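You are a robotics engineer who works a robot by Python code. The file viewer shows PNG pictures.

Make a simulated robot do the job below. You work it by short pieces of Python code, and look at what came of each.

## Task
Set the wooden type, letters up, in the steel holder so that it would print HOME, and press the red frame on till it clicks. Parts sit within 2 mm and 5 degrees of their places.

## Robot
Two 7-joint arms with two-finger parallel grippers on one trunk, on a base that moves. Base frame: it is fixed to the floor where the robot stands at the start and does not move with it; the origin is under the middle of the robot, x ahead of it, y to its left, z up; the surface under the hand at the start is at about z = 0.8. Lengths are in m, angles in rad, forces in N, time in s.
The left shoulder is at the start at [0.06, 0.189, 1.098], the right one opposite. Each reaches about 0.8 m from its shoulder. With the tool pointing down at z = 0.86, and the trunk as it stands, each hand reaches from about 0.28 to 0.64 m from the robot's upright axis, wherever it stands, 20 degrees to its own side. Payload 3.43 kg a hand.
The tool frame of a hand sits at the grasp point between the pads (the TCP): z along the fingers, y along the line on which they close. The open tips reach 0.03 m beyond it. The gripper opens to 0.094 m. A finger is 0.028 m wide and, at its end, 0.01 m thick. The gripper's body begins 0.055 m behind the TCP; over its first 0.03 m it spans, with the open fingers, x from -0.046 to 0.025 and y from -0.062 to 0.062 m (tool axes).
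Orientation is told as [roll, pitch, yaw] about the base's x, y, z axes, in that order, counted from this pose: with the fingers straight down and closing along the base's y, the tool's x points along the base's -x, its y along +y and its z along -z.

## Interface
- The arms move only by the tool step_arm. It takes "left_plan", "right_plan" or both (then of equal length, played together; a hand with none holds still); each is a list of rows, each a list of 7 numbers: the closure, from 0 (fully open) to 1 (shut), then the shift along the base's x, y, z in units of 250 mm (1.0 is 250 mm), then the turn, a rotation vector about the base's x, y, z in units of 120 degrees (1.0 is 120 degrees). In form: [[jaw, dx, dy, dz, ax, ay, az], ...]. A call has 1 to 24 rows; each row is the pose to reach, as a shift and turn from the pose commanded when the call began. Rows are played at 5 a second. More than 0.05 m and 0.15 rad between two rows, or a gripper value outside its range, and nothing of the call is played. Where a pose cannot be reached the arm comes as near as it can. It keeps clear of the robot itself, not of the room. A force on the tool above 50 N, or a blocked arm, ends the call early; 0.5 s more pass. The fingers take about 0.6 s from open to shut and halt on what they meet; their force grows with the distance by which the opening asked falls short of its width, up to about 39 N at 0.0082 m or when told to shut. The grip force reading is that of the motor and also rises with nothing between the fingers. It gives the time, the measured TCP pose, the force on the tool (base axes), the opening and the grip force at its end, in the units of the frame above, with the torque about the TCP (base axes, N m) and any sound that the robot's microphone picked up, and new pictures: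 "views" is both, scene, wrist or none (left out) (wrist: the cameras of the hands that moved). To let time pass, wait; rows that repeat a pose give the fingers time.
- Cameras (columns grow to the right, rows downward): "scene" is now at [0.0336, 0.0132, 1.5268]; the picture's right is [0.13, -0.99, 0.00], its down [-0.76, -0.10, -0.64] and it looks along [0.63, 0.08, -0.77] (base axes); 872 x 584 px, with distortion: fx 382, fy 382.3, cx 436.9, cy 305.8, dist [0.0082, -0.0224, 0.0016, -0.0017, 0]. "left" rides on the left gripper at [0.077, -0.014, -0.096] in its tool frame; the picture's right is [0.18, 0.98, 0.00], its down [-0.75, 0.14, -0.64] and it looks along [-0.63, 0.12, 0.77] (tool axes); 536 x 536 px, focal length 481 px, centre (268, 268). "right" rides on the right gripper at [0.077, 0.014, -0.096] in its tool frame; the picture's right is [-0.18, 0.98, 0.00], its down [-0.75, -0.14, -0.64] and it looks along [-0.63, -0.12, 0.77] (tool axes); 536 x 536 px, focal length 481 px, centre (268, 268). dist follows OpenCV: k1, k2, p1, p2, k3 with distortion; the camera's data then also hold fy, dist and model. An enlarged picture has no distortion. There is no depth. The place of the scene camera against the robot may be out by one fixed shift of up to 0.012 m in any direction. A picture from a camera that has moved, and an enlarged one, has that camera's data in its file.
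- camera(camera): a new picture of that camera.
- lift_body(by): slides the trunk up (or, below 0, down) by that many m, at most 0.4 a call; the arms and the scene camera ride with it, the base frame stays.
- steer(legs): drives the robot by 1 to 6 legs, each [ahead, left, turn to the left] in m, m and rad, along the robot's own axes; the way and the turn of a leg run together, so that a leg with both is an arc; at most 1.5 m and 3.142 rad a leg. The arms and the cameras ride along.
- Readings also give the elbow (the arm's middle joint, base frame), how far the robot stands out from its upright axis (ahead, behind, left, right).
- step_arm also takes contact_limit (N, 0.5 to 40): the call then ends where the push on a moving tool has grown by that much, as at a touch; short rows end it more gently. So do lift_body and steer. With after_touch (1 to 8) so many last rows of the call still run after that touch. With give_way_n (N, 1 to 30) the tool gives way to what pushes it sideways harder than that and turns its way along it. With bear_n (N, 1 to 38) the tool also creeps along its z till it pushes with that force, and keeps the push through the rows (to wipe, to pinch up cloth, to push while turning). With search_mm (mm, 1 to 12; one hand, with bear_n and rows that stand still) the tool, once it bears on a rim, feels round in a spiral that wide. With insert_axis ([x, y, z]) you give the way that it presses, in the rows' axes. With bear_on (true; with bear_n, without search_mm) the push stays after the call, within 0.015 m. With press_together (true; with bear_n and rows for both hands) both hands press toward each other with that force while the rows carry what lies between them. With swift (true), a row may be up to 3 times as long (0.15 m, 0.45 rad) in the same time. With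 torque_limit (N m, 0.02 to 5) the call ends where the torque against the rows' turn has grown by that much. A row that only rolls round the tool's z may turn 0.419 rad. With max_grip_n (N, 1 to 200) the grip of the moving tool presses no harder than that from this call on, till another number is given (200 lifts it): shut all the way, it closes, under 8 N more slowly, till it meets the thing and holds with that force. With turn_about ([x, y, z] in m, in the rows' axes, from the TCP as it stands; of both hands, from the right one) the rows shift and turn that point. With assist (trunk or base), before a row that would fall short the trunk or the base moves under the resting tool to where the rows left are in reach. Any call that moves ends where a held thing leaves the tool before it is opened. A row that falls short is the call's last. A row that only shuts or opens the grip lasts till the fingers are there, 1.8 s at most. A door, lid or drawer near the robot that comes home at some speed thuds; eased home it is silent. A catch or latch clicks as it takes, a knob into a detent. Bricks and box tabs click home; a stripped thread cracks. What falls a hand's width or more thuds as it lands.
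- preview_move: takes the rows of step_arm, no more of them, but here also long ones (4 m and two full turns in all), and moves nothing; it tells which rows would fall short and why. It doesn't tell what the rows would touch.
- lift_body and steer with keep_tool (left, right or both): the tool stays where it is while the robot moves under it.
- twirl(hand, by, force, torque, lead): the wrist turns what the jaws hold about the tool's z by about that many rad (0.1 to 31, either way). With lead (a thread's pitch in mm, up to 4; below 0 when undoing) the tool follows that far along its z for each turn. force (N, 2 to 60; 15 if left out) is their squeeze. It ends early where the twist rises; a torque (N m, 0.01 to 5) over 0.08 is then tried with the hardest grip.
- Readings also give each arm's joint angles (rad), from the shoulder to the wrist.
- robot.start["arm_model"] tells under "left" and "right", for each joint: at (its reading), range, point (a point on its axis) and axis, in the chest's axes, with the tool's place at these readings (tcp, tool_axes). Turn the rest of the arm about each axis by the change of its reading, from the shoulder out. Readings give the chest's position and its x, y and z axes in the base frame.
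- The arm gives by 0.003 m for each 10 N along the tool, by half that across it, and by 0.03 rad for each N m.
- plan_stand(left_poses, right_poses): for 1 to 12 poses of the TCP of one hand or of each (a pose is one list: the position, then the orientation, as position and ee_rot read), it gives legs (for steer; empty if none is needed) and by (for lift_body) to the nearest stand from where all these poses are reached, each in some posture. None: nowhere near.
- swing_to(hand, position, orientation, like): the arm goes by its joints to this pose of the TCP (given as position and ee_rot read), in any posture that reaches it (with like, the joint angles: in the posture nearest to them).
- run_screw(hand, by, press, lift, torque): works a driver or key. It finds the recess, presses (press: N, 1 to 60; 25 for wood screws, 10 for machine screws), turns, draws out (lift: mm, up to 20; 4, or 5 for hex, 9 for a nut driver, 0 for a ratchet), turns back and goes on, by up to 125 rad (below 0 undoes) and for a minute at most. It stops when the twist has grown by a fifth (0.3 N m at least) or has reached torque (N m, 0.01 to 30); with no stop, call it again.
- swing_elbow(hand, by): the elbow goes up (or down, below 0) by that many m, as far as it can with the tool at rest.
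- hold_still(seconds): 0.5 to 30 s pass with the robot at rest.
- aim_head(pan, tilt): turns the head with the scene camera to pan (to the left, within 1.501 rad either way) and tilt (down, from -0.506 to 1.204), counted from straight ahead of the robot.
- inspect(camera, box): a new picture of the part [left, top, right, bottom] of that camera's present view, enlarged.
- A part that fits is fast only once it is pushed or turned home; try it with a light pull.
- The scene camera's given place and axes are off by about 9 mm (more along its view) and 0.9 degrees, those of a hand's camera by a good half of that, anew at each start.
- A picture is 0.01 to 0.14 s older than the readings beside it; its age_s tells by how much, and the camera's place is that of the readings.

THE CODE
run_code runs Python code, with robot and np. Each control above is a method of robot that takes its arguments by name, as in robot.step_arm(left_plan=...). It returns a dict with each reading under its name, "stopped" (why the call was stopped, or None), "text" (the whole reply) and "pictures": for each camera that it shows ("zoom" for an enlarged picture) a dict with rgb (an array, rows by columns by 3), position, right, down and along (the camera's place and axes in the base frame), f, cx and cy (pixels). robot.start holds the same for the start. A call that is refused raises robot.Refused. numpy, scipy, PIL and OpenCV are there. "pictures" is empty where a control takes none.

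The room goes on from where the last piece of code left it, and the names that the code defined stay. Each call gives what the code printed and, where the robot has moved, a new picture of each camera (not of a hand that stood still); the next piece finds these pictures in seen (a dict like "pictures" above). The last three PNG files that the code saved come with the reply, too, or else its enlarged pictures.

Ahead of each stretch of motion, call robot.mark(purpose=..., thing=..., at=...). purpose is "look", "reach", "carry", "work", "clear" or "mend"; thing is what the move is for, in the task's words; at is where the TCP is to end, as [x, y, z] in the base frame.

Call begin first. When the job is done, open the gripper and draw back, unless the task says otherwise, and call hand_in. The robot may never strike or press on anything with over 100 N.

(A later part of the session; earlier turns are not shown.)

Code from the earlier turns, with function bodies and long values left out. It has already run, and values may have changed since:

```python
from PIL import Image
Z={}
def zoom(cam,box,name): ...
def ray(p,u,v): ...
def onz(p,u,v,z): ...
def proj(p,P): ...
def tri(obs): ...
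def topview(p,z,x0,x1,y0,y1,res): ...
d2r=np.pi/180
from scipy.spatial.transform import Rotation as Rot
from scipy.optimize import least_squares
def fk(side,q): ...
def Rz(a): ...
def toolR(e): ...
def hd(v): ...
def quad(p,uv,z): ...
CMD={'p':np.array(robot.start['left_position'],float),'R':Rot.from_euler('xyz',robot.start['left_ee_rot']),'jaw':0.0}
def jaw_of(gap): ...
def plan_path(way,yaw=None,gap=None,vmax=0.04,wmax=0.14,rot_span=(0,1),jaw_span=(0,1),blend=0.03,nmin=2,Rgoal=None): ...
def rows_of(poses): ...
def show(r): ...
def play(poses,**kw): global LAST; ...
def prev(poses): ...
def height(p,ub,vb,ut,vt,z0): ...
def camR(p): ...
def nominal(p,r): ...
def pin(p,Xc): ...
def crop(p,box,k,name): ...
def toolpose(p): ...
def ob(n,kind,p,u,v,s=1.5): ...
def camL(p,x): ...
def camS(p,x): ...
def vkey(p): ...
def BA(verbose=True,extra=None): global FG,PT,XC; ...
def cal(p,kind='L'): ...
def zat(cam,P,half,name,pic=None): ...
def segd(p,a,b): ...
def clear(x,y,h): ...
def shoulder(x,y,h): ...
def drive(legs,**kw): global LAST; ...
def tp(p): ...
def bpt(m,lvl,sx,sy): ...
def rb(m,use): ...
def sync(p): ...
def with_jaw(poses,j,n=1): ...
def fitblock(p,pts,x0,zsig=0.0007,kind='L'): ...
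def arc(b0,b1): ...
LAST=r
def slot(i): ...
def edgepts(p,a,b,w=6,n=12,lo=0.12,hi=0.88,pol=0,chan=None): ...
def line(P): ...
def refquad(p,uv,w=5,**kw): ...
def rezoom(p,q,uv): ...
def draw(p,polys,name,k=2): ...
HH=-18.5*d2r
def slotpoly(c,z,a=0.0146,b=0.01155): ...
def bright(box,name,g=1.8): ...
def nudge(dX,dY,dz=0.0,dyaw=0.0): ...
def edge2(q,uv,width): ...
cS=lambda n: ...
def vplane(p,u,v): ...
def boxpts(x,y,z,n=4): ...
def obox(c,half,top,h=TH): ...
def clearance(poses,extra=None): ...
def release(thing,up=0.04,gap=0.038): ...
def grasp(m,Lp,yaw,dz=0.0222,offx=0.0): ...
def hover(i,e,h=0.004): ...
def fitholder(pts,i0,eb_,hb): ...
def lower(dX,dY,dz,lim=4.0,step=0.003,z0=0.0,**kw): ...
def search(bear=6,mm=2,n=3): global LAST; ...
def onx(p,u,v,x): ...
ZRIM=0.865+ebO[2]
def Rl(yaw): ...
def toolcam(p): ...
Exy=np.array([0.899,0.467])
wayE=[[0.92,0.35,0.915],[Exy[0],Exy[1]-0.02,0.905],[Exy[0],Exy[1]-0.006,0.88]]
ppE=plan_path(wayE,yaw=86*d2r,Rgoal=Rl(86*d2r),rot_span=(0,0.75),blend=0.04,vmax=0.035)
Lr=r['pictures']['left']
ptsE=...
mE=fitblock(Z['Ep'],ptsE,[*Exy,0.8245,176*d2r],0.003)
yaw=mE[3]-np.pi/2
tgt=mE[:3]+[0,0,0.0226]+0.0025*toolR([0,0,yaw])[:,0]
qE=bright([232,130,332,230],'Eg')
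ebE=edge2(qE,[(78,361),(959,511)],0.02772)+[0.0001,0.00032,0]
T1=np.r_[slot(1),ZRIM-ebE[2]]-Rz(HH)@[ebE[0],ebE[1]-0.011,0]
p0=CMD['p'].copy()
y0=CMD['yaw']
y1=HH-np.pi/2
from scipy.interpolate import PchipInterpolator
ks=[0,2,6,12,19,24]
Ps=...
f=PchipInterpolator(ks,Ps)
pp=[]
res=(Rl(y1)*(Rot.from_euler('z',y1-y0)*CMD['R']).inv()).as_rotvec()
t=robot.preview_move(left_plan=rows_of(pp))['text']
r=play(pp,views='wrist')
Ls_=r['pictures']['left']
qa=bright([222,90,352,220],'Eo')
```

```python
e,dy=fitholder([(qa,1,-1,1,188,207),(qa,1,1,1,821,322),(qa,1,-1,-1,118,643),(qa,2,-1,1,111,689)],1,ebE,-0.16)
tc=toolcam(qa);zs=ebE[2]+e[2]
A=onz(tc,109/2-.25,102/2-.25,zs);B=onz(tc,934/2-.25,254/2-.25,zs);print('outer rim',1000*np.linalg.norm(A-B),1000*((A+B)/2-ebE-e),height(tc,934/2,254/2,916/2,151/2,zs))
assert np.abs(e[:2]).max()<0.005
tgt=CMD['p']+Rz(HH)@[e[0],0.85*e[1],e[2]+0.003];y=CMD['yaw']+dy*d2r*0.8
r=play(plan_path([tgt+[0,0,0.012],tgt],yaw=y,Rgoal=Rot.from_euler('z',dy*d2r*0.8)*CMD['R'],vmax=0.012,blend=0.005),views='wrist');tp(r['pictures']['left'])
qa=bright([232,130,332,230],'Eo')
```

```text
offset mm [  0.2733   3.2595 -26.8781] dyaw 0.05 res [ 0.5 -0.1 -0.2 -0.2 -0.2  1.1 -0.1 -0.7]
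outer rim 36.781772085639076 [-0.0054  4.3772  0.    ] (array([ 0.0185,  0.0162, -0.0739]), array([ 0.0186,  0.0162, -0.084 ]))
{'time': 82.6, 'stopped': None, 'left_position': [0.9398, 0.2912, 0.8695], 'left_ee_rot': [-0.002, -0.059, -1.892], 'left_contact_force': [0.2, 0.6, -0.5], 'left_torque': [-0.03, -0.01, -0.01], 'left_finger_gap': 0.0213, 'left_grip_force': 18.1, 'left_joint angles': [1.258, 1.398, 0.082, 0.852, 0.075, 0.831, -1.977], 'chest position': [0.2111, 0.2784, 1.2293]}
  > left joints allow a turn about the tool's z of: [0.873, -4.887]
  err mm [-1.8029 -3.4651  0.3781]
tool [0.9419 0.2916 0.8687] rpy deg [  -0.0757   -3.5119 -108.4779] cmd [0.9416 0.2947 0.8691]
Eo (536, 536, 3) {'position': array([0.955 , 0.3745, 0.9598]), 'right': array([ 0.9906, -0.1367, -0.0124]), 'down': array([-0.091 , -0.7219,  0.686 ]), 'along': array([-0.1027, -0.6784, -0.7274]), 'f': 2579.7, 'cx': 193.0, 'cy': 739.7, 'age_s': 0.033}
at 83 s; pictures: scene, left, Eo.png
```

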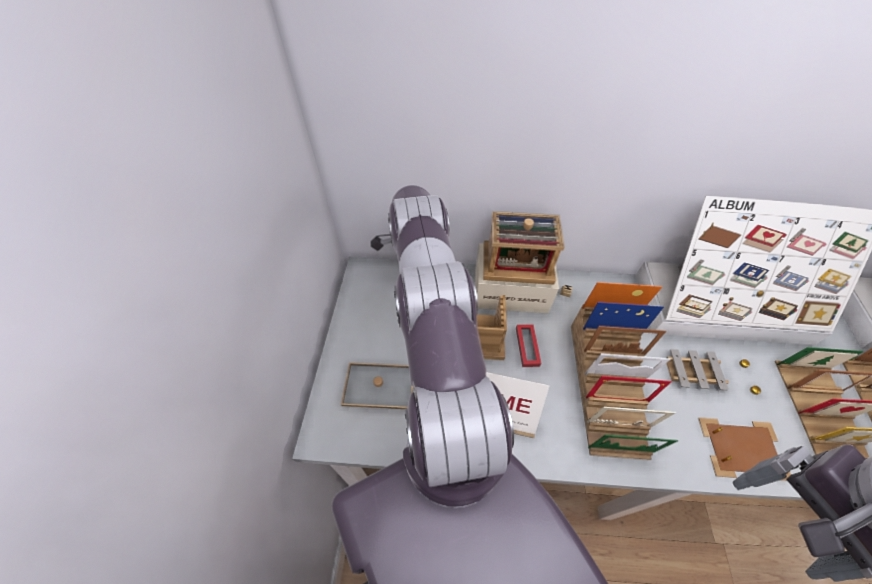

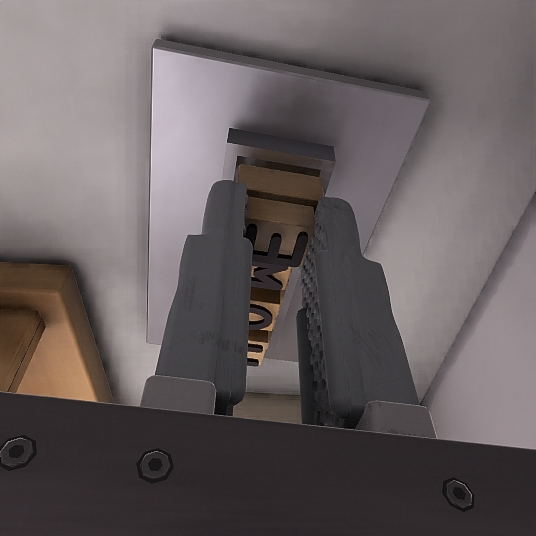

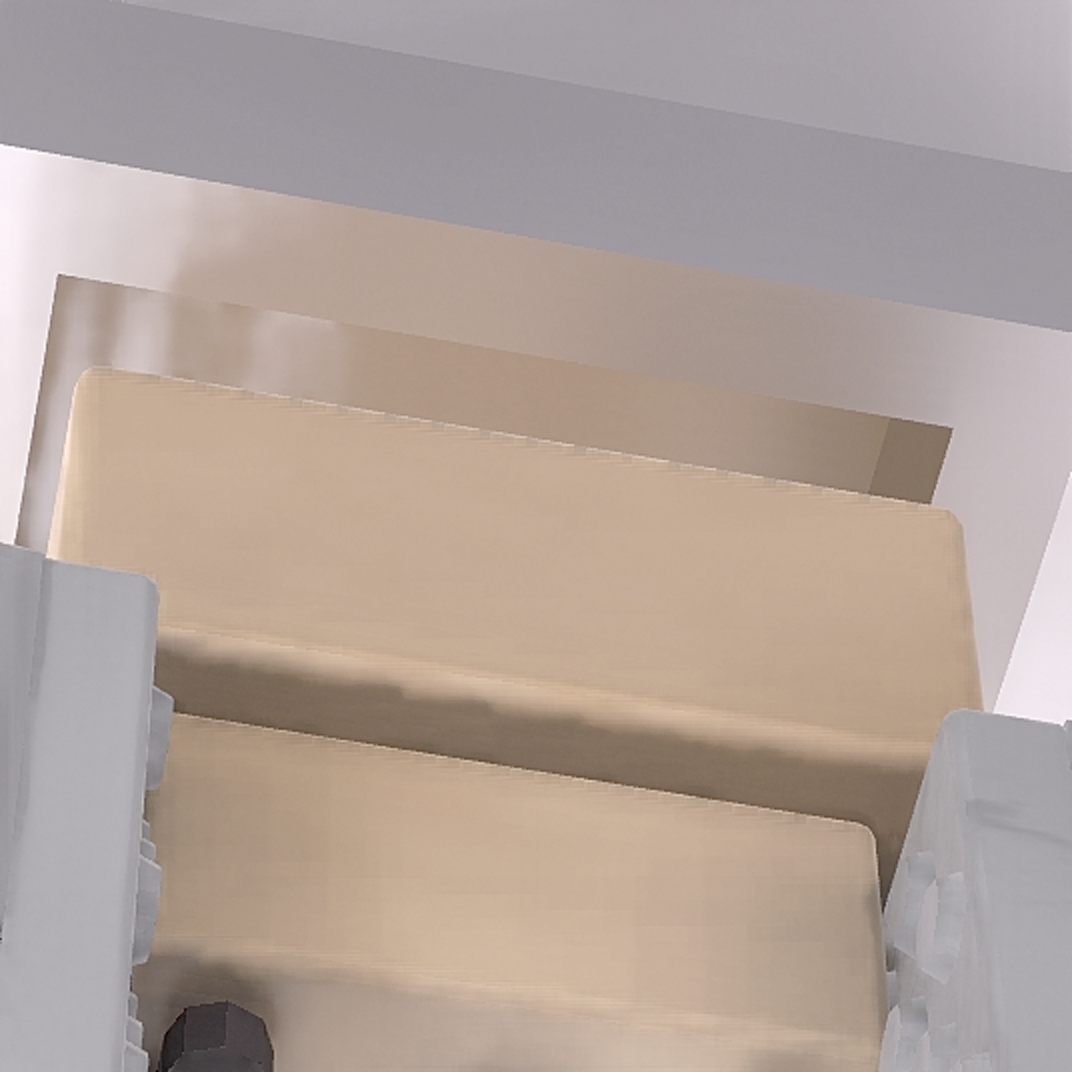

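```python
def search(bear=6,mm=2,n=3,**kw):
    global LAST
    r=robot.step_arm(left_plan=[[CMD['jaw'],0,0,0,0,0,0]]*n,bear_n=bear,search_mm=mm,views='wrist',**kw);LAST=r;show(r)
    T,_=tp(r['pictures']['left']);CMD['p']=(T+np.array(r['left_position']))/2;return r
e,dy=fitholder([(qa,1,-1,1,58,273),(qa,1,1,1,953,429)],1,ebE,-0.16)
assert np.abs(e[:2]).max()<0.0016
r=lower(e[0],e[1]+0.00005,e[2]-0.013,z0=-0.0008)
if r['left_position'][2]>0.861:
    bright([232,130,332,230],'Eo_rim');r=search(insert_axis=[0,0,-1])
qa=bright([232,130,332,230],'Eo')
```

```text
offset mm [-0.5966 -0.101  -3.9463] dyaw -0.13 res [0. 0. 0. 0.]
{'time': 84.0, 'stopped': "stopped in row 4 (left hand): the force on the tool changed by as much as was asked; the commanded pose now lies on the row's line, as far along as the tool got", 'left_position': [0.9401, 0.2919, 0.865], 'left_ee_rot': [-0.002, -0.057, -1.891], 'left_contact_force': [0.7, 0.5, -0.8], 'left_torque': [0.04, 0.0, -0.03], 'left_finger_gap': 0.0213, 'left_grip_force': 18.0, 'left_joint angles': [1.258, 1.407, 0.084, 0.846, 0.073, 0.827, -1.976], 'chest position': [0.2112, 0.2786, 1.2292]}
  > left joints allow a turn about the tool's z of: [0.873, -4.887]
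  > stopped in row 4 (left hand): the force on the tool changed by as much as was asked; the commanded pose now lies on the row's line, as far along as the tool got
STOPPED
tool [0.941  0.2931 0.8656] rpy deg [  -0.1309   -3.4088 -108.4873] cmd [0.9401 0.2919 0.865 ]
Eo_rim (536, 536, 3) {'position': array([0.9541, 0.3758, 0.9569]), 'right': array([ 0.9905, -0.1369, -0.013 ]), 'down': array([-0.0909, -0.7232,  0.6846]), 'along': array([-0.1031, -0.6769, -0.7288]), 'f': 2579.7, 'cx': 193.0, 'cy': 739.7, 'age_s': 0.027}
{'time': 102.2, 'stopped': None, 'left_position': [0.9391, 0.2943, 0.8561], 'left_ee_rot': [0.001, -0.065, -1.889], 'left_contact_force': [-5.6, 3.0, 6.4], 'left_torque': [0.14, 0.16, -0.02], 'left_finger_gap': 0.0213, 'left_grip_force': 18.1, 'left_joint angles': [1.262, 1.445, 0.086, 0.798, 0.08, 0.838, -1.983], 'chest position': [0.2089, 0.2792, 1.2293]}
  > left joints allow a turn about the tool's z of: [0.873, -4.887]
  > the left tool went since the first touch: [-0.0003, 0.0017, -0.0004]
tool [0.9406 0.2946 0.8561] rpy deg [  -0.0161   -3.8517 -108.1989] cmd [0.9401 0.2919 0.865 ]
Eo (536, 536, 3) {'position': array([0.9533, 0.3781, 0.9467]), 'right': array([ 0.9911, -0.1318, -0.0125]), 'down': array([-0.0869, -0.7182,  0.6904]), 'along': array([-0.1   , -0.6832, -0.7233]), 'f': 2579.7, 'cx': 193.0, 'cy': 739.7, 'age_s': 0.03}
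at 102 s; pictures: scene, left, Eo_rim.png, Eo.png
```

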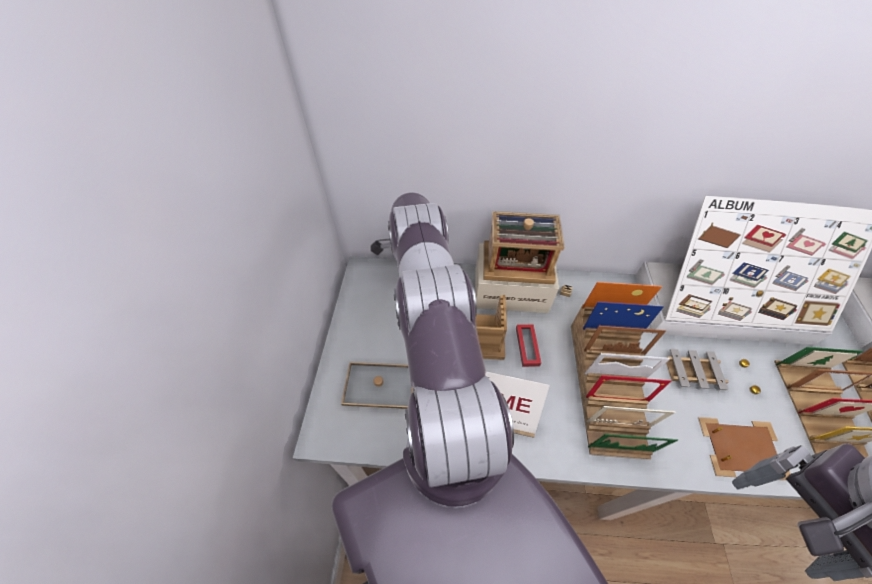

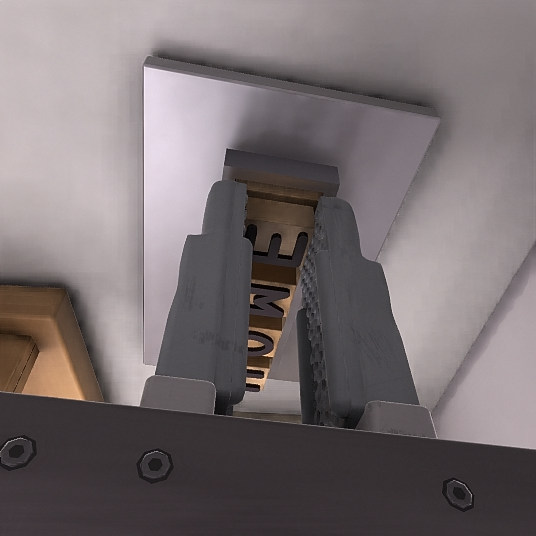

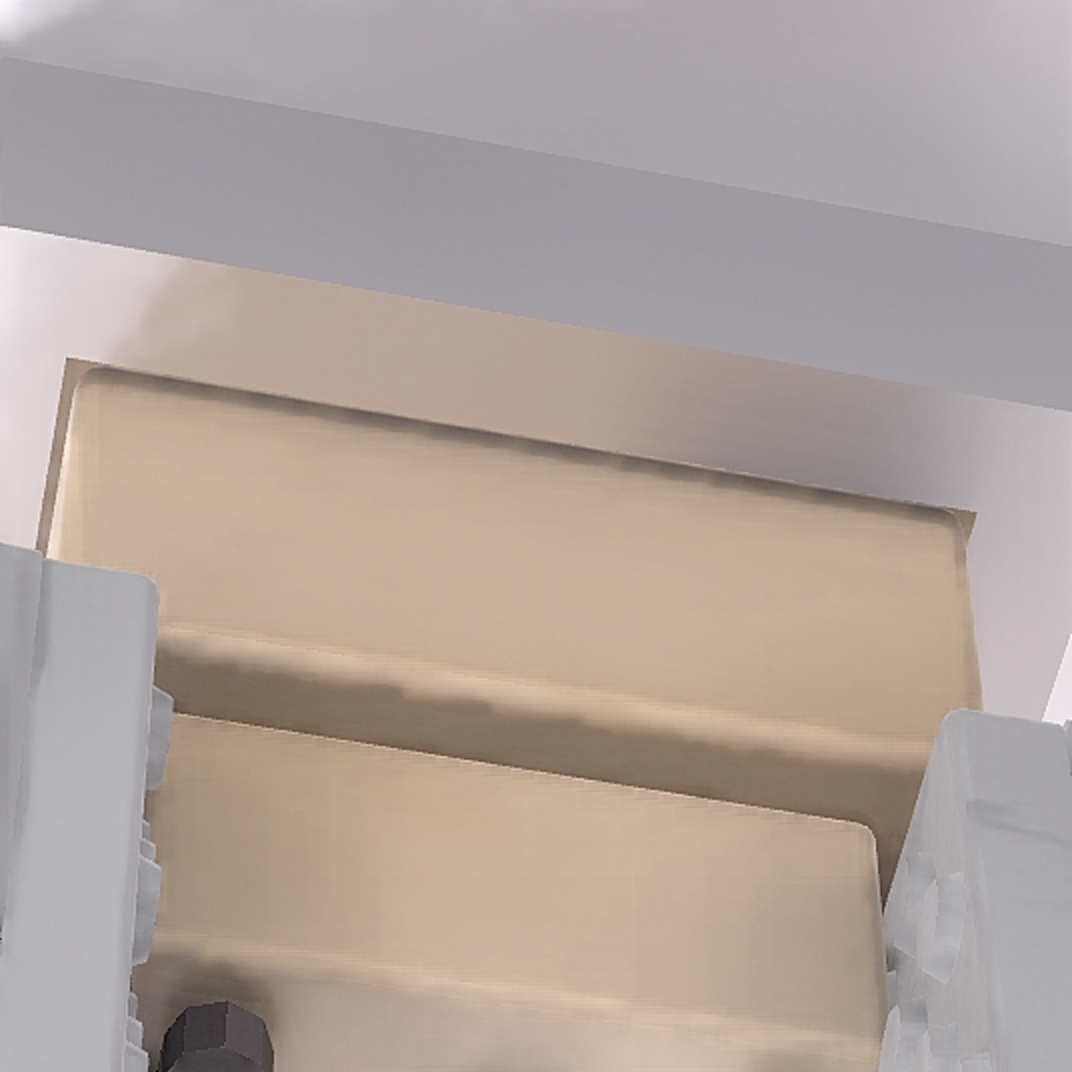

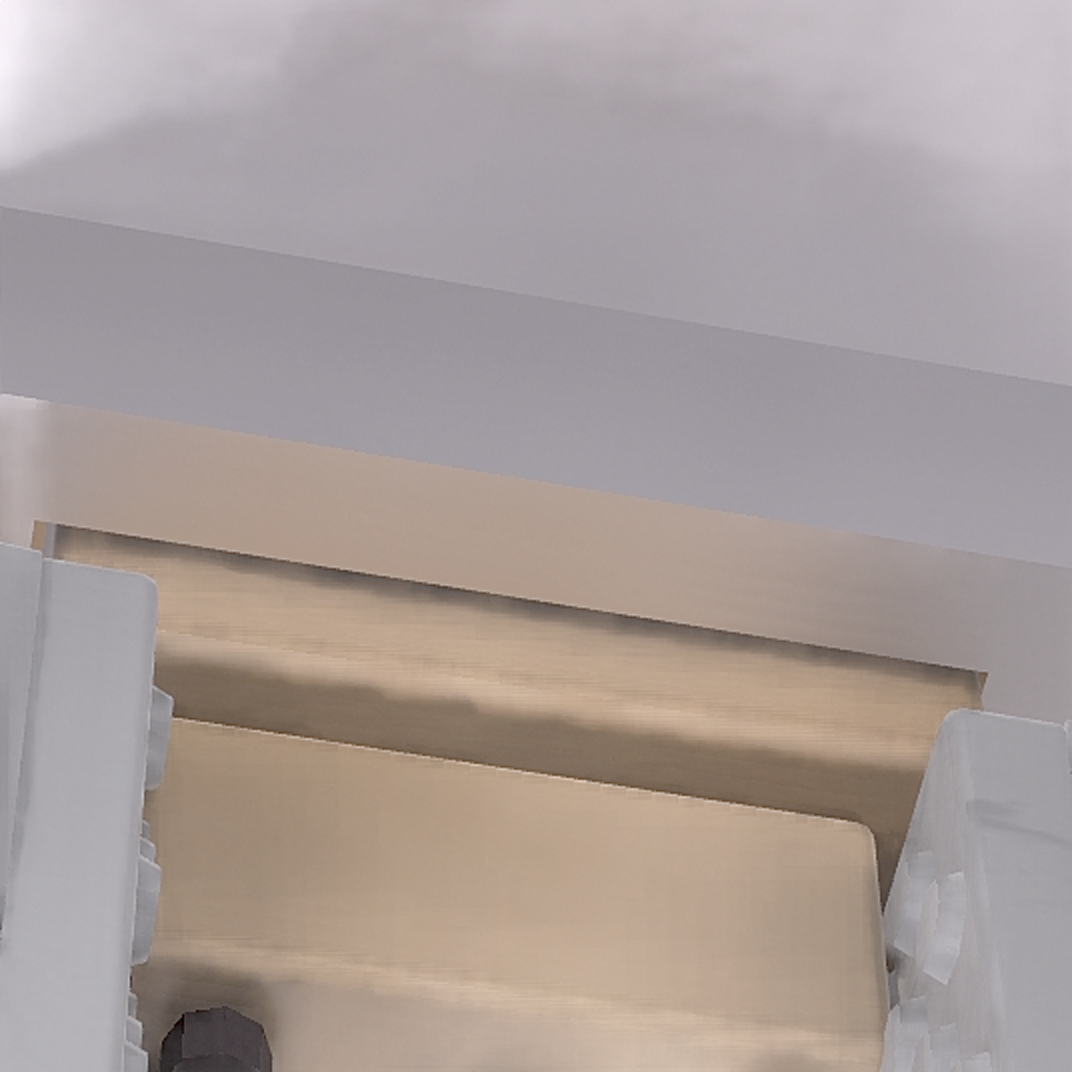

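```python
LEAN=0.0
Fxy=np.array([0.717,0.032])
save=dict(CMD);CMD['p']=CMD['p']+[0,0,0.04];CMD['jaw']=jaw_of(0.038)
wayF=[[0.925,0.29,0.99],[0.76,0.20,1.0],[Fxy[0],Fxy[1],0.995],[Fxy[0],Fxy[1],0.88]]
FING=boxpts((-0.014,0.014),(-0.047,0.047),(-0.055,0.03))
ppF=plan_path(wayF,yaw=-6*d2r,rot_span=(0.08,0.78),gap=0.06,jaw_span=(0.2,0.7),blend=0.04,vmax=0.045);clearance(ppF,FING)
CMD.update(p=np.r_[Fxy,0.88],R=Rot.from_euler('z',-6*d2r));clearance([(0,np.r_[Fxy,0.836],CMD['R'],0)],FING)
CMD.update(save);prev(ppF+[(ppF[-1][0],ppF[-1][1]+[0,0,-0.045])+ppF[-1][2:]])
print([onz(cS('fr3'),u-872,v-583,z) for u,v,z in [(1070,990,0.818),(1087,713,0.924),(1260,1061,0.818)]])
```

```text
{'bwall': (0.054, 1), 'shadowbox': (0.017, 18), 'pedestal': (0.066, 18), 'sample': (0.062, 11), 'card': (0.051, 18), 'rack_hi': (0.052, 16), 'rack_mid': (0.062, 17), 'sbase': (0.064, 18)}
{'shadowbox': (0.014, 1), 'pedestal': (0.061, 1), 'sample': (0.063, 1), 'card': (0.027, 1), 'rack_hi': (0.052, 1), 'rack_mid': (0.062, 1), 'sbase': (0.064, 1)}
19 every row is in reach
[array([0.6919, 0.1038, 0.818 ]), array([0.7041, 0.1127, 0.924 ]), array([0.668 , 0.0643, 0.818 ])]
at 102 s; pictures: scene
```

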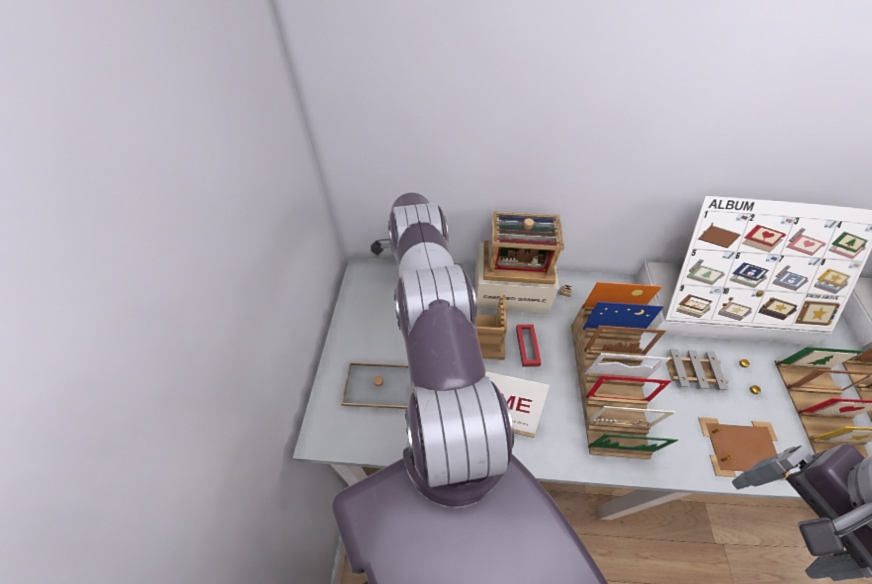

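```python
robot.mark(purpose="clear",thing="wooden type E",at=list(CMD['p']+[0,0,0.04]))
d=np.array([-0.0007,0.0004,0.0015]);j=jaw_of(0.038)
r=play([(jj,CMD['p']+d+[0,0,z],CMD['R'],CMD['yaw']) for jj,z in [(1.0,0),(j,0),(j,0.012),(j,0.0385)]],views='wrist')
Image.fromarray(r['pictures']['left']['rgb']).save('type.png')
assert not r['stopped'] and r['left_finger_gap']>0.034
Lt=r['pictures']['left'];sync(Lt);tp(Lt)
robot.mark(purpose="reach",thing="red frame",at=[*Fxy,0.836])
ppF=plan_path(wayF,yaw=-6*d2r,rot_span=(0.08,0.78),gap=0.06,jaw_span=(0.2,0.7),blend=0.04,vmax=0.045)
r=play(ppF,views='both');Lu=r['pictures']['left'];tp(Lu)
zat('scene',[0.93,0.255,0.82],26,'hE',r['pictures']['scene'])
qa=bright([100,0,460,360],'Fp',1.2)
```

```text
{'time': 103.7, 'stopped': None, 'left_position': [0.9402, 0.294, 0.8923], 'left_ee_rot': [0.006, -0.064, -1.898], 'left_contact_force': [-0.1, -1.2, 0.9], 'left_torque': [-0.01, 0.01, 0.0], 'left_finger_gap': 0.0383, 'left_grip_force': 0.1, 'left_joint angles': [1.264, 1.307, 0.117, 0.906, 0.084, 0.827, -1.993], 'chest position': [0.2101, 0.278, 1.2283]}
  > left joints allow a turn about the tool's z of: [0.873, -4.887]
  err mm [ 1.0671 -0.8632 -3.7927]
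tool [0.9415 0.2935 0.8946] rpy deg [   0.3962   -3.7087 -108.767 ] cmd [0.9415 0.2935 0.8946]
{'time': 107.9, 'stopped': None, 'left_position': [0.7175, 0.0291, 0.8786], 'left_ee_rot': [0.003, 0.005, -0.11], 'left_contact_force': [-0.2, -0.1, 0.5], 'left_torque': [-0.02, -0.01, 0.01], 'left_finger_gap': 0.0603, 'left_grip_force': 0.1, 'left_joint angles': [0.536, 0.901, 0.431, 1.501, 0.002, 0.312, 0.578], 'chest position': [0.2078, 0.2748, 1.2299]}
  > left joints allow a turn about the tool's z of: [3.491, -2.443]
  err mm [ 0.5 -2.9 -1.4]
tool [0.7188 0.0287 0.8803] rpy deg [ 0.1562  0.216  -6.3378] cmd [0.717 0.032 0.88 ]
hE (583, 872, 3) {'position': array([0.2759, 0.3215, 1.6523]), 'right': array([-0.1245, -0.9922, -0.0009]), 'down': array([-0.8077,  0.1019, -0.5807]), 'along': array([ 0.5762, -0.0716, -0.8141]), 'f': 4268.2, 'cx': 501.6, 'cy': 501.6, 'age_s': 0.031}
Fp (536, 536, 3) {'position': array([0.6411, 0.023 , 0.9766]), 'right': array([-0.0751,  0.9971,  0.0036]), 'down': array([0.7674, 0.0555, 0.6388]), 'along': array([ 0.6367,  0.0507, -0.7694]), 'f': 716.6, 'cx': 250.1, 'cy': 399.0, 'age_s': 0.022}
at 108 s; pictures: scene, left, type.png, hE.png, Fp.png
```

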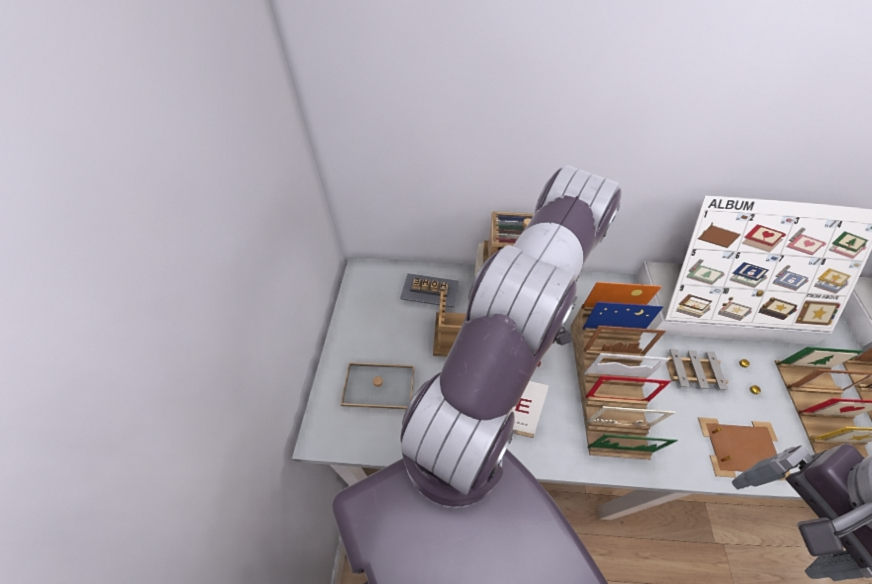

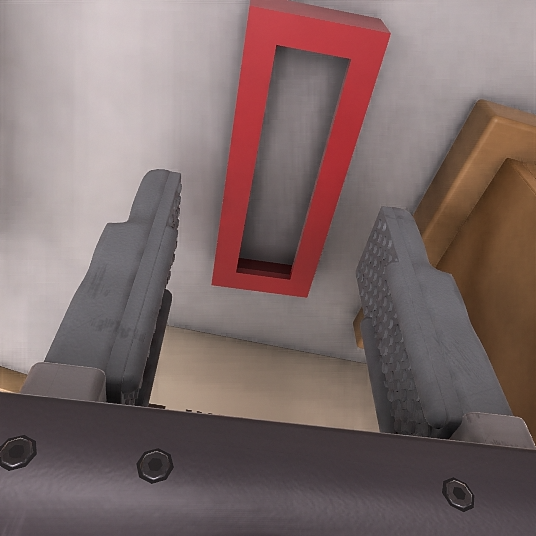

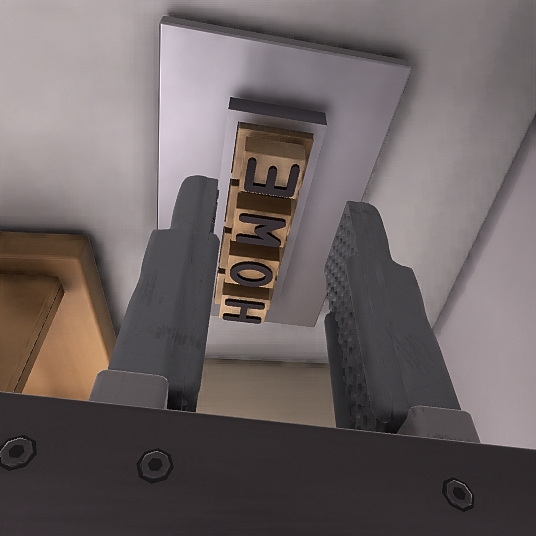

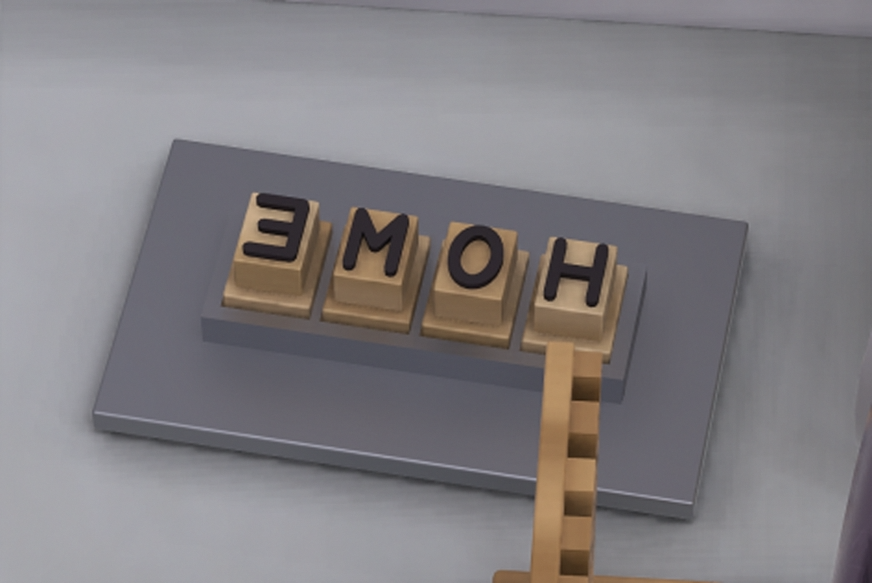

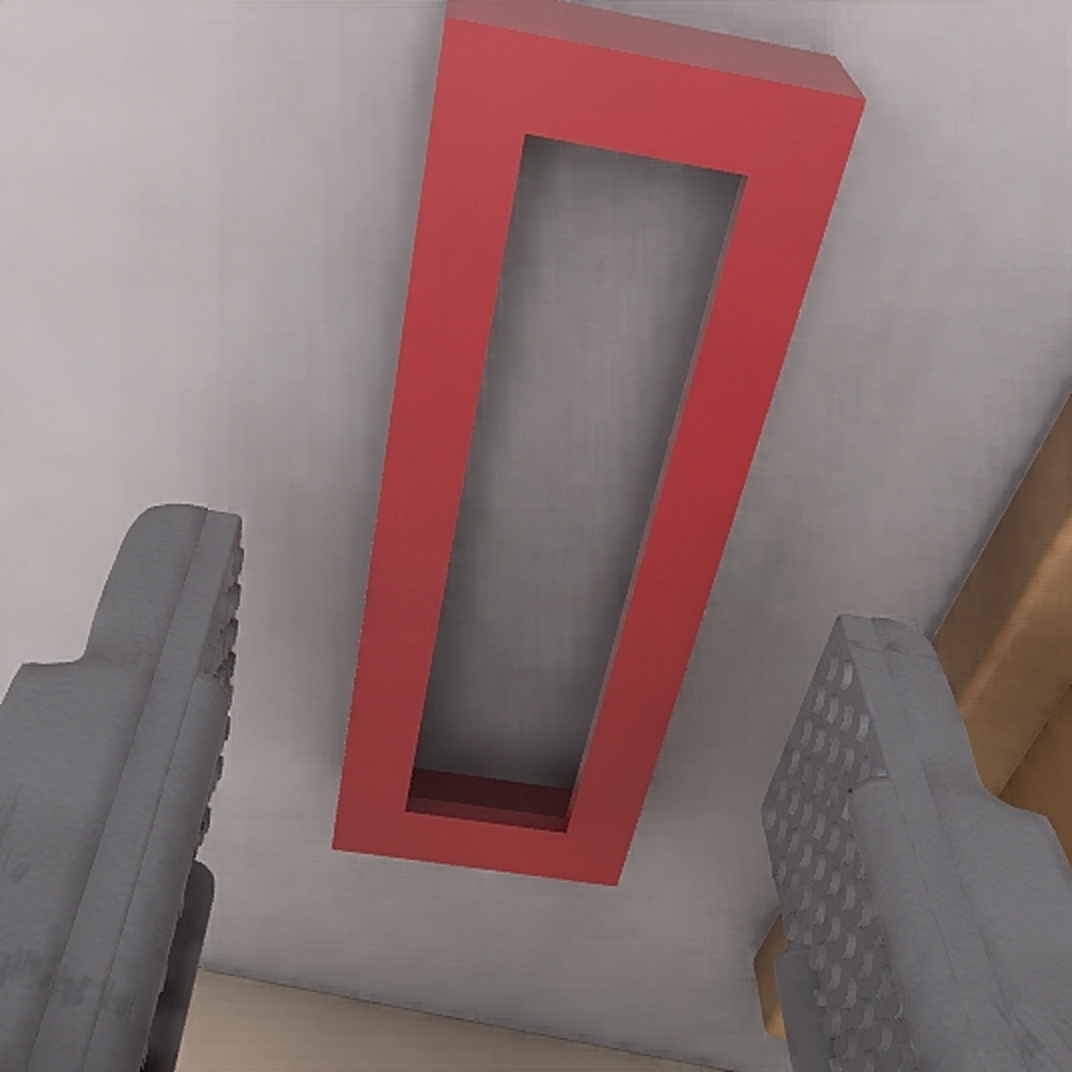

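```python
red=lambda a: a[...,0]-a[...,1]
fo=np.array([(445,16),(866,99),(618,886),(331,848)])/2-.25;fi=np.array([(525,134),(748,176),(566,832),(406,810)])/2-.25
for z in (0.816,0.818,0.82):
    Fo=quad(cal(qa),fo,z);quad(cal(qa),fi,z)
print(height(cal(qa),866/2,99/2,835/2,56/2,0.818))
print('plate thickness',height(cal(qa),406/2,810/2,408/2,795/2,0.818),'inner wall foot',onz(cal(qa),490/2,778/2,0.80))
zS=zoom('scene',[505,325,555,375],'tmp')
ct_=cal(Lt)
quad(ct_,[(228,108),(327,124)],ZRIM);quad(ct_,[(160,23),(411,67),(314,327)],ZRIM-0.01)
quad(cal(Ls_),[(167,13),(421,62)],ZRIM-0.01)
quad(cS('hH'),[(182,134),(753,223),(693,502),(97,407)],ZRIM-0.01);quad(cS('hE'),[(175,139),(748,223),(693,502),(93,412)],ZRIM-0.01)
print(onz(cS('hH'),544,342,0.924),onz(cS('hE'),547,341,0.924))
```

```text
c [0.7222 0.0329 0.816 ] [(np.float64(44.1), np.float64(84.1)), (np.float64(114.0), np.float64(-5.9)), (np.float64(44.3), np.float64(-96.1)), (np.float64(113.9), np.float64(174.0))]
c [0.7222 0.0329 0.816 ] [(np.float64(24.3), np.float64(84.1)), (np.float64(95.1), np.float64(-6.0)), (np.float64(24.1), np.float64(-96.2)), (np.float64(95.0), np.float64(174.1))]
c [0.721  0.0327 0.818 ] [(np.float64(43.6), np.float64(84.1)), (np.float64(112.6), np.float64(-5.9)), (np.float64(43.8), np.float64(-96.1)), (np.float64(112.5), np.float64(174.0))]
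c [0.7211 0.0327 0.818 ] [(np.float64(24.0), np.float64(84.1)), (np.float64(93.9), np.float64(-6.0)), (np.float64(23.8), np.float64(-96.2)), (np.float64(93.8), np.float64(174.1))]
c [0.7199 0.0326 0.82  ] [(np.float64(43.0), np.float64(84.1)), (np.float64(111.2), np.float64(-5.9)), (np.float64(43.2), np.float64(-96.1)), (np.float64(111.1), np.float64(174.0))]
c [0.7199 0.0326 0.82  ] [(np.float64(23.7), np.float64(84.1)), (np.float64(92.7), np.float64(-6.0)), (np.float64(23.5), np.float64(-96.2)), (np.float64(92.6), np.float64(174.1))]
(array([0.6673, 0.0602, 0.818 ]), array([0.6673, 0.0602, 0.8002]))
plate thickness (array([0.7665, 0.0161, 0.818 ]), array([0.7665, 0.0163, 0.8146])) inner wall foot [0.7743 0.0288 0.8   ]
tmp (583, 872, 3) {'position': array([0.2759, 0.3215, 1.6523]), 'right': array([-0.1245, -0.9922, -0.0009]), 'down': array([-0.8077,  0.1019, -0.5807]), 'along': array([ 0.5762, -0.0716, -0.8141]), 'f': 4462.0, 'cx': -652.5, 'cy': -223.1, 'age_s': 0.031}
c [0.944  0.3058 0.8185] [(np.float64(36.9), np.float64(-17.8)), (np.float64(36.9), np.float64(162.2))]
c [0.9495 0.2743 0.8085] [(np.float64(89.7), np.float64(-17.6)), (np.float64(150.2), np.float64(-108.0)), (np.float64(174.5), np.float64(103.0))]
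c [0.951  0.3259 0.8085] [(np.float64(88.9), np.float64(-18.2)), (np.float64(88.9), np.float64(161.8))]
c [0.9318 0.2565 0.8085] [(np.float64(149.3), np.float64(-109.1)), (np.float64(88.7), np.float64(161.1)), (np.float64(148.8), np.float64(71.2)), (np.float64(89.5), np.float64(-18.5))]
c [0.931  0.2583 0.8085] [(np.float64(149.2), np.float64(-108.4)), (np.float64(88.3), np.float64(161.9)), (np.float64(149.1), np.float64(71.9)), (np.float64(89.1), np.float64(-18.0))]
[0.8307 0.2421 0.924 ] [0.8309 0.2422 0.924 ]
at 108 s; pictures: tmp.png
```

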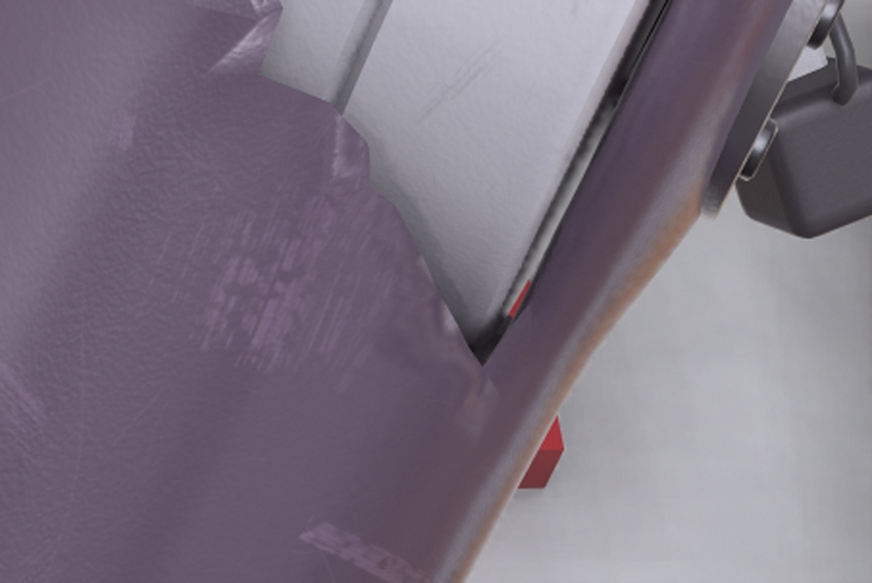

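```python
HC=np.array([0.9273,0.2558]);HH=-17.9*d2r
sync(Lu);tgt=np.array([0.721,0.0324,0.8365])
pp=plan_path([tgt+[0,0,0.02],tgt],yaw=-5.95*d2r,gap=0.056,vmax=0.018,blend=0.01);clearance(pp,FING)
r=play(with_jaw(pp,1.0),max_grip_n=36,views='wrist');Lv=r['pictures']['left'];tp(Lv)
qF=bright([80,0,480,400],'Fg',1.3)
```

```text
{'shadowbox': (0.013, 3), 'pedestal': (0.057, 2), 'sample': (0.059, 4), 'card': (0.031, 4), 'rack_hi': (0.05, 1), 'rack_mid': (0.06, 1), 'sbase': (0.06, 2)}
{'time': 109.8, 'stopped': None, 'left_position': [0.7189, 0.0349, 0.8336], 'left_ee_rot': [-0.003, 0.001, -0.102], 'left_contact_force': [0.4, 0.3, 0.7], 'left_torque': [0.0, 0.05, 0.03], 'left_finger_gap': 0.0421, 'left_grip_force': 38.9, 'left_joint angles': [0.55, 1.03, 0.443, 1.408, 0.01, 0.258, 0.564], 'chest position': [0.2078, 0.2749, 1.2299]}
  > left joints allow a turn about the tool's z of: [3.491, -2.443]
  err mm [-2.1  2.5 -2.9]
tool [0.7214 0.034  0.8346] rpy deg [-0.1872  0.0124 -5.8683] cmd [0.721  0.0324 0.8365]
Fg (536, 536, 3) {'position': array([0.6434, 0.0283, 0.9307]), 'right': array([-0.0833,  0.9965, -0.003 ]), 'down': array([0.7651, 0.0658, 0.6406]), 'along': array([ 0.6386,  0.0511, -0.7679]), 'f': 644.9, 'cx': 251.9, 'cy': 359.1, 'age_s': 0.039}
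at 110 s; pictures: scene, left, Fg.png
```

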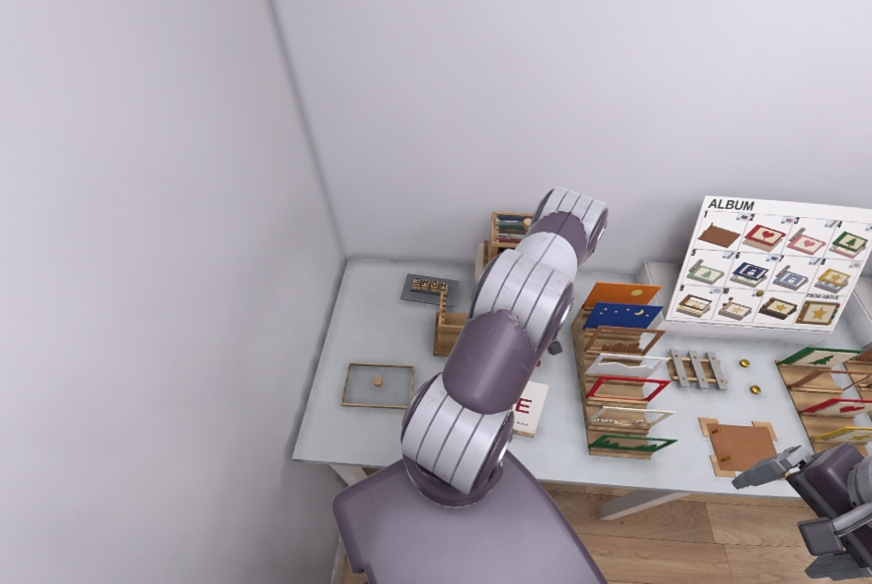

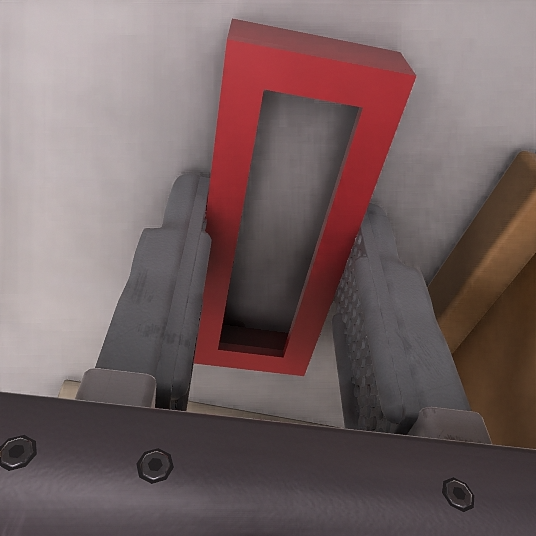

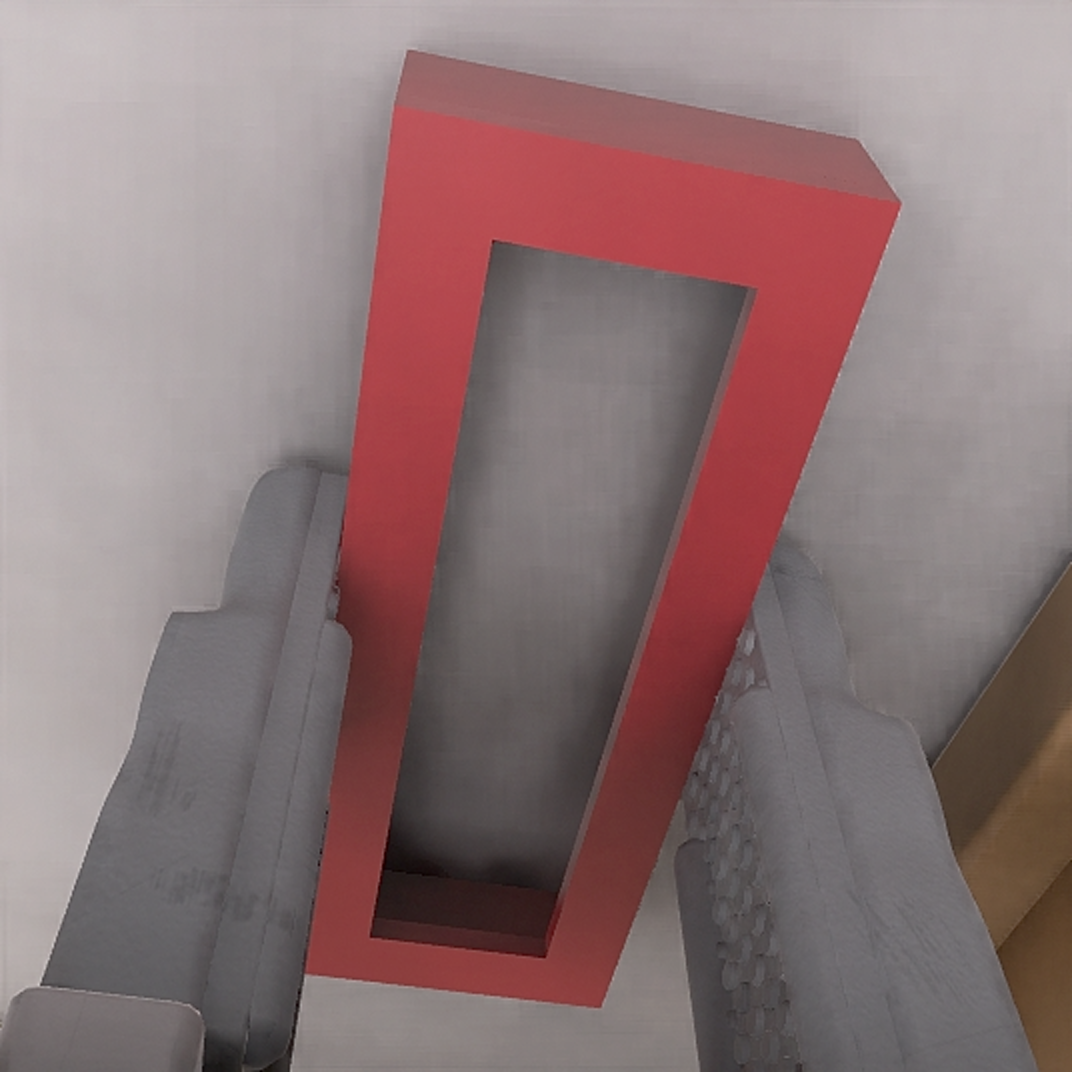

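```python
FA,FB,Fa,Fb,FH=0.0218,0.0563,0.01195,0.04693,0.0178
def fit6(obs,x0,prior=None):
    def f(m):
        R=Rot.from_rotvec(m[3:6]).as_matrix()
        r=list(np.ravel([proj(toolcam(q),m[:3]+R@np.array(P))[0]-[u/2-.25,v/2-.25] for q,P,u,v in obs]))
        if prior: r+=[m[3]/prior,m[4]/prior]
        return r
    s=least_squares(f,x0,x_scale=0.001);print(1000*s.x[:3],np.degrees(s.x[3:]),np.round(s.fun,1));return s.x
fpts=[((-FA,FB,0),408,49),((FA,FB,0),858,139),((-FA,FB,FH),395,102),((FA,FB,FH),901,204),((FA,-FB,FH),602,1008),((-Fa,Fb,FH),492,240),((Fa,Fb,FH),757,289),((Fa,-Fb,FH),546,957),((-Fa,-Fb,FH),370,936)]
mF=fit6([(qF,*p) for p in fpts],[0,0,-0.034,0,0,0])
TF=np.r_[HC,ZRIM+0.022-mF[2]]-Rz(HH)@[mF[0],mF[1],0];print(TF)
robot.mark(purpose="carry",thing="red frame",at=[TF[0],TF[1],TF[2]-0.03])
p0=CMD['p'].copy()
FR=np.vstack([FING,boxpts((-0.057,0.057),(-0.022,0.022),(0.016,0.035))])
pp=plan_path([[p0[0],p0[1]-0.003,0.995],[0.76,0.19,1.0],[TF[0]-0.004,TF[1]+0.004,0.99],TF],yaw=HH-np.pi/2-mF[5],rot_span=(0.2,0.82),blend=0.04,vmax=0.042)
clearance(pp,FR);prev(pp)
```

```text
[ -0.0051   0.059  -34.4817] [-0.1133 -0.0969  0.1127] [-0.2  0.3  0.4  0.6 -0.5  0.8  0.3 -0.6 -0.4 -0.1  0.4 -0.5  0.  -0.5
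 -0.   0.1 -0.  -0.2]
[0.9273 0.2557 0.875 ]
{'bwall': (0.059, 20), 'shadowbox': (0.013, 1), 'pedestal': (0.049, 3), 'sample': (0.038, 13), 'card': (0.032, 1), 'rack_hi': (0.052, 3), 'rack_mid': (0.062, 2), 'sbase': (0.043, 13)}
20 every row is in reach
at 110 s; pictures: scene
```

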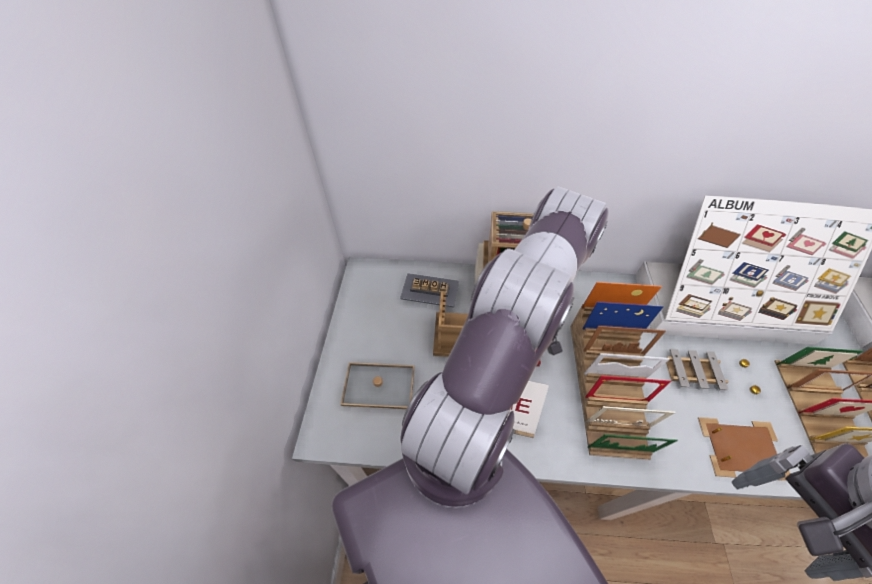

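```python
pp=plan_path([[p0[0],p0[1]-0.004,1.005],[0.76,0.19,1.005],[TF[0]-0.004,TF[1]+0.004,0.99],TF],yaw=HH-np.pi/2-mF[5],rot_span=(0.2,0.82),blend=0.04,vmax=0.04)
r=play(pp,views='wrist');Lw=r['pictures']['left'];tp(Lw)
qa=bright([80,0,480,400],'Fo',1.5);qb=bright([215,0,425,210],'Fo2',1.6)
```

```text
{'time': 114.3, 'stopped': None, 'left_position': [0.9242, 0.2594, 0.874], 'left_ee_rot': [-0.002, -0.001, -1.887], 'left_contact_force': [0.3, -0.2, -0.3], 'left_torque': [0.02, -0.01, 0.0], 'left_finger_gap': 0.0421, 'left_grip_force': 39.1, 'left_joint angles': [1.173, 1.264, 0.197, 0.956, 0.0, 0.726, -1.834], 'chest position': [0.2107, 0.277, 1.2289]}
  > left joints allow a turn about the tool's z of: [1.047, -4.712]
  err mm [-3.0867  3.6577 -0.9696]
tool [0.9265 0.2588 0.8741] rpy deg [  -0.1438   -0.1098 -108.1222] cmd [0.9273 0.2557 0.875 ]
Fo (536, 536, 3) {'position': array([0.9374, 0.3364, 0.97  ]), 'right': array([ 0.9915, -0.1301, -0.0026]), 'down': array([-0.0981, -0.7602,  0.6423]), 'along': array([-0.0856, -0.6366, -0.7664]), 'f': 644.9, 'cx': 251.9, 'cy': 359.1, 'age_s': 0.023}
Fo2 (536, 536, 3) {'position': array([0.9374, 0.3364, 0.97  ]), 'right': array([ 0.9915, -0.1301, -0.0026]), 'down': array([-0.0981, -0.7602,  0.6423]), 'along': array([-0.0856, -0.6366, -0.7664]), 'f': 1228.4, 'cx': 135.3, 'cy': 684.0, 'age_s': 0.023}
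at 114 s; pictures: scene, left, Fo.png, Fo2.png
```

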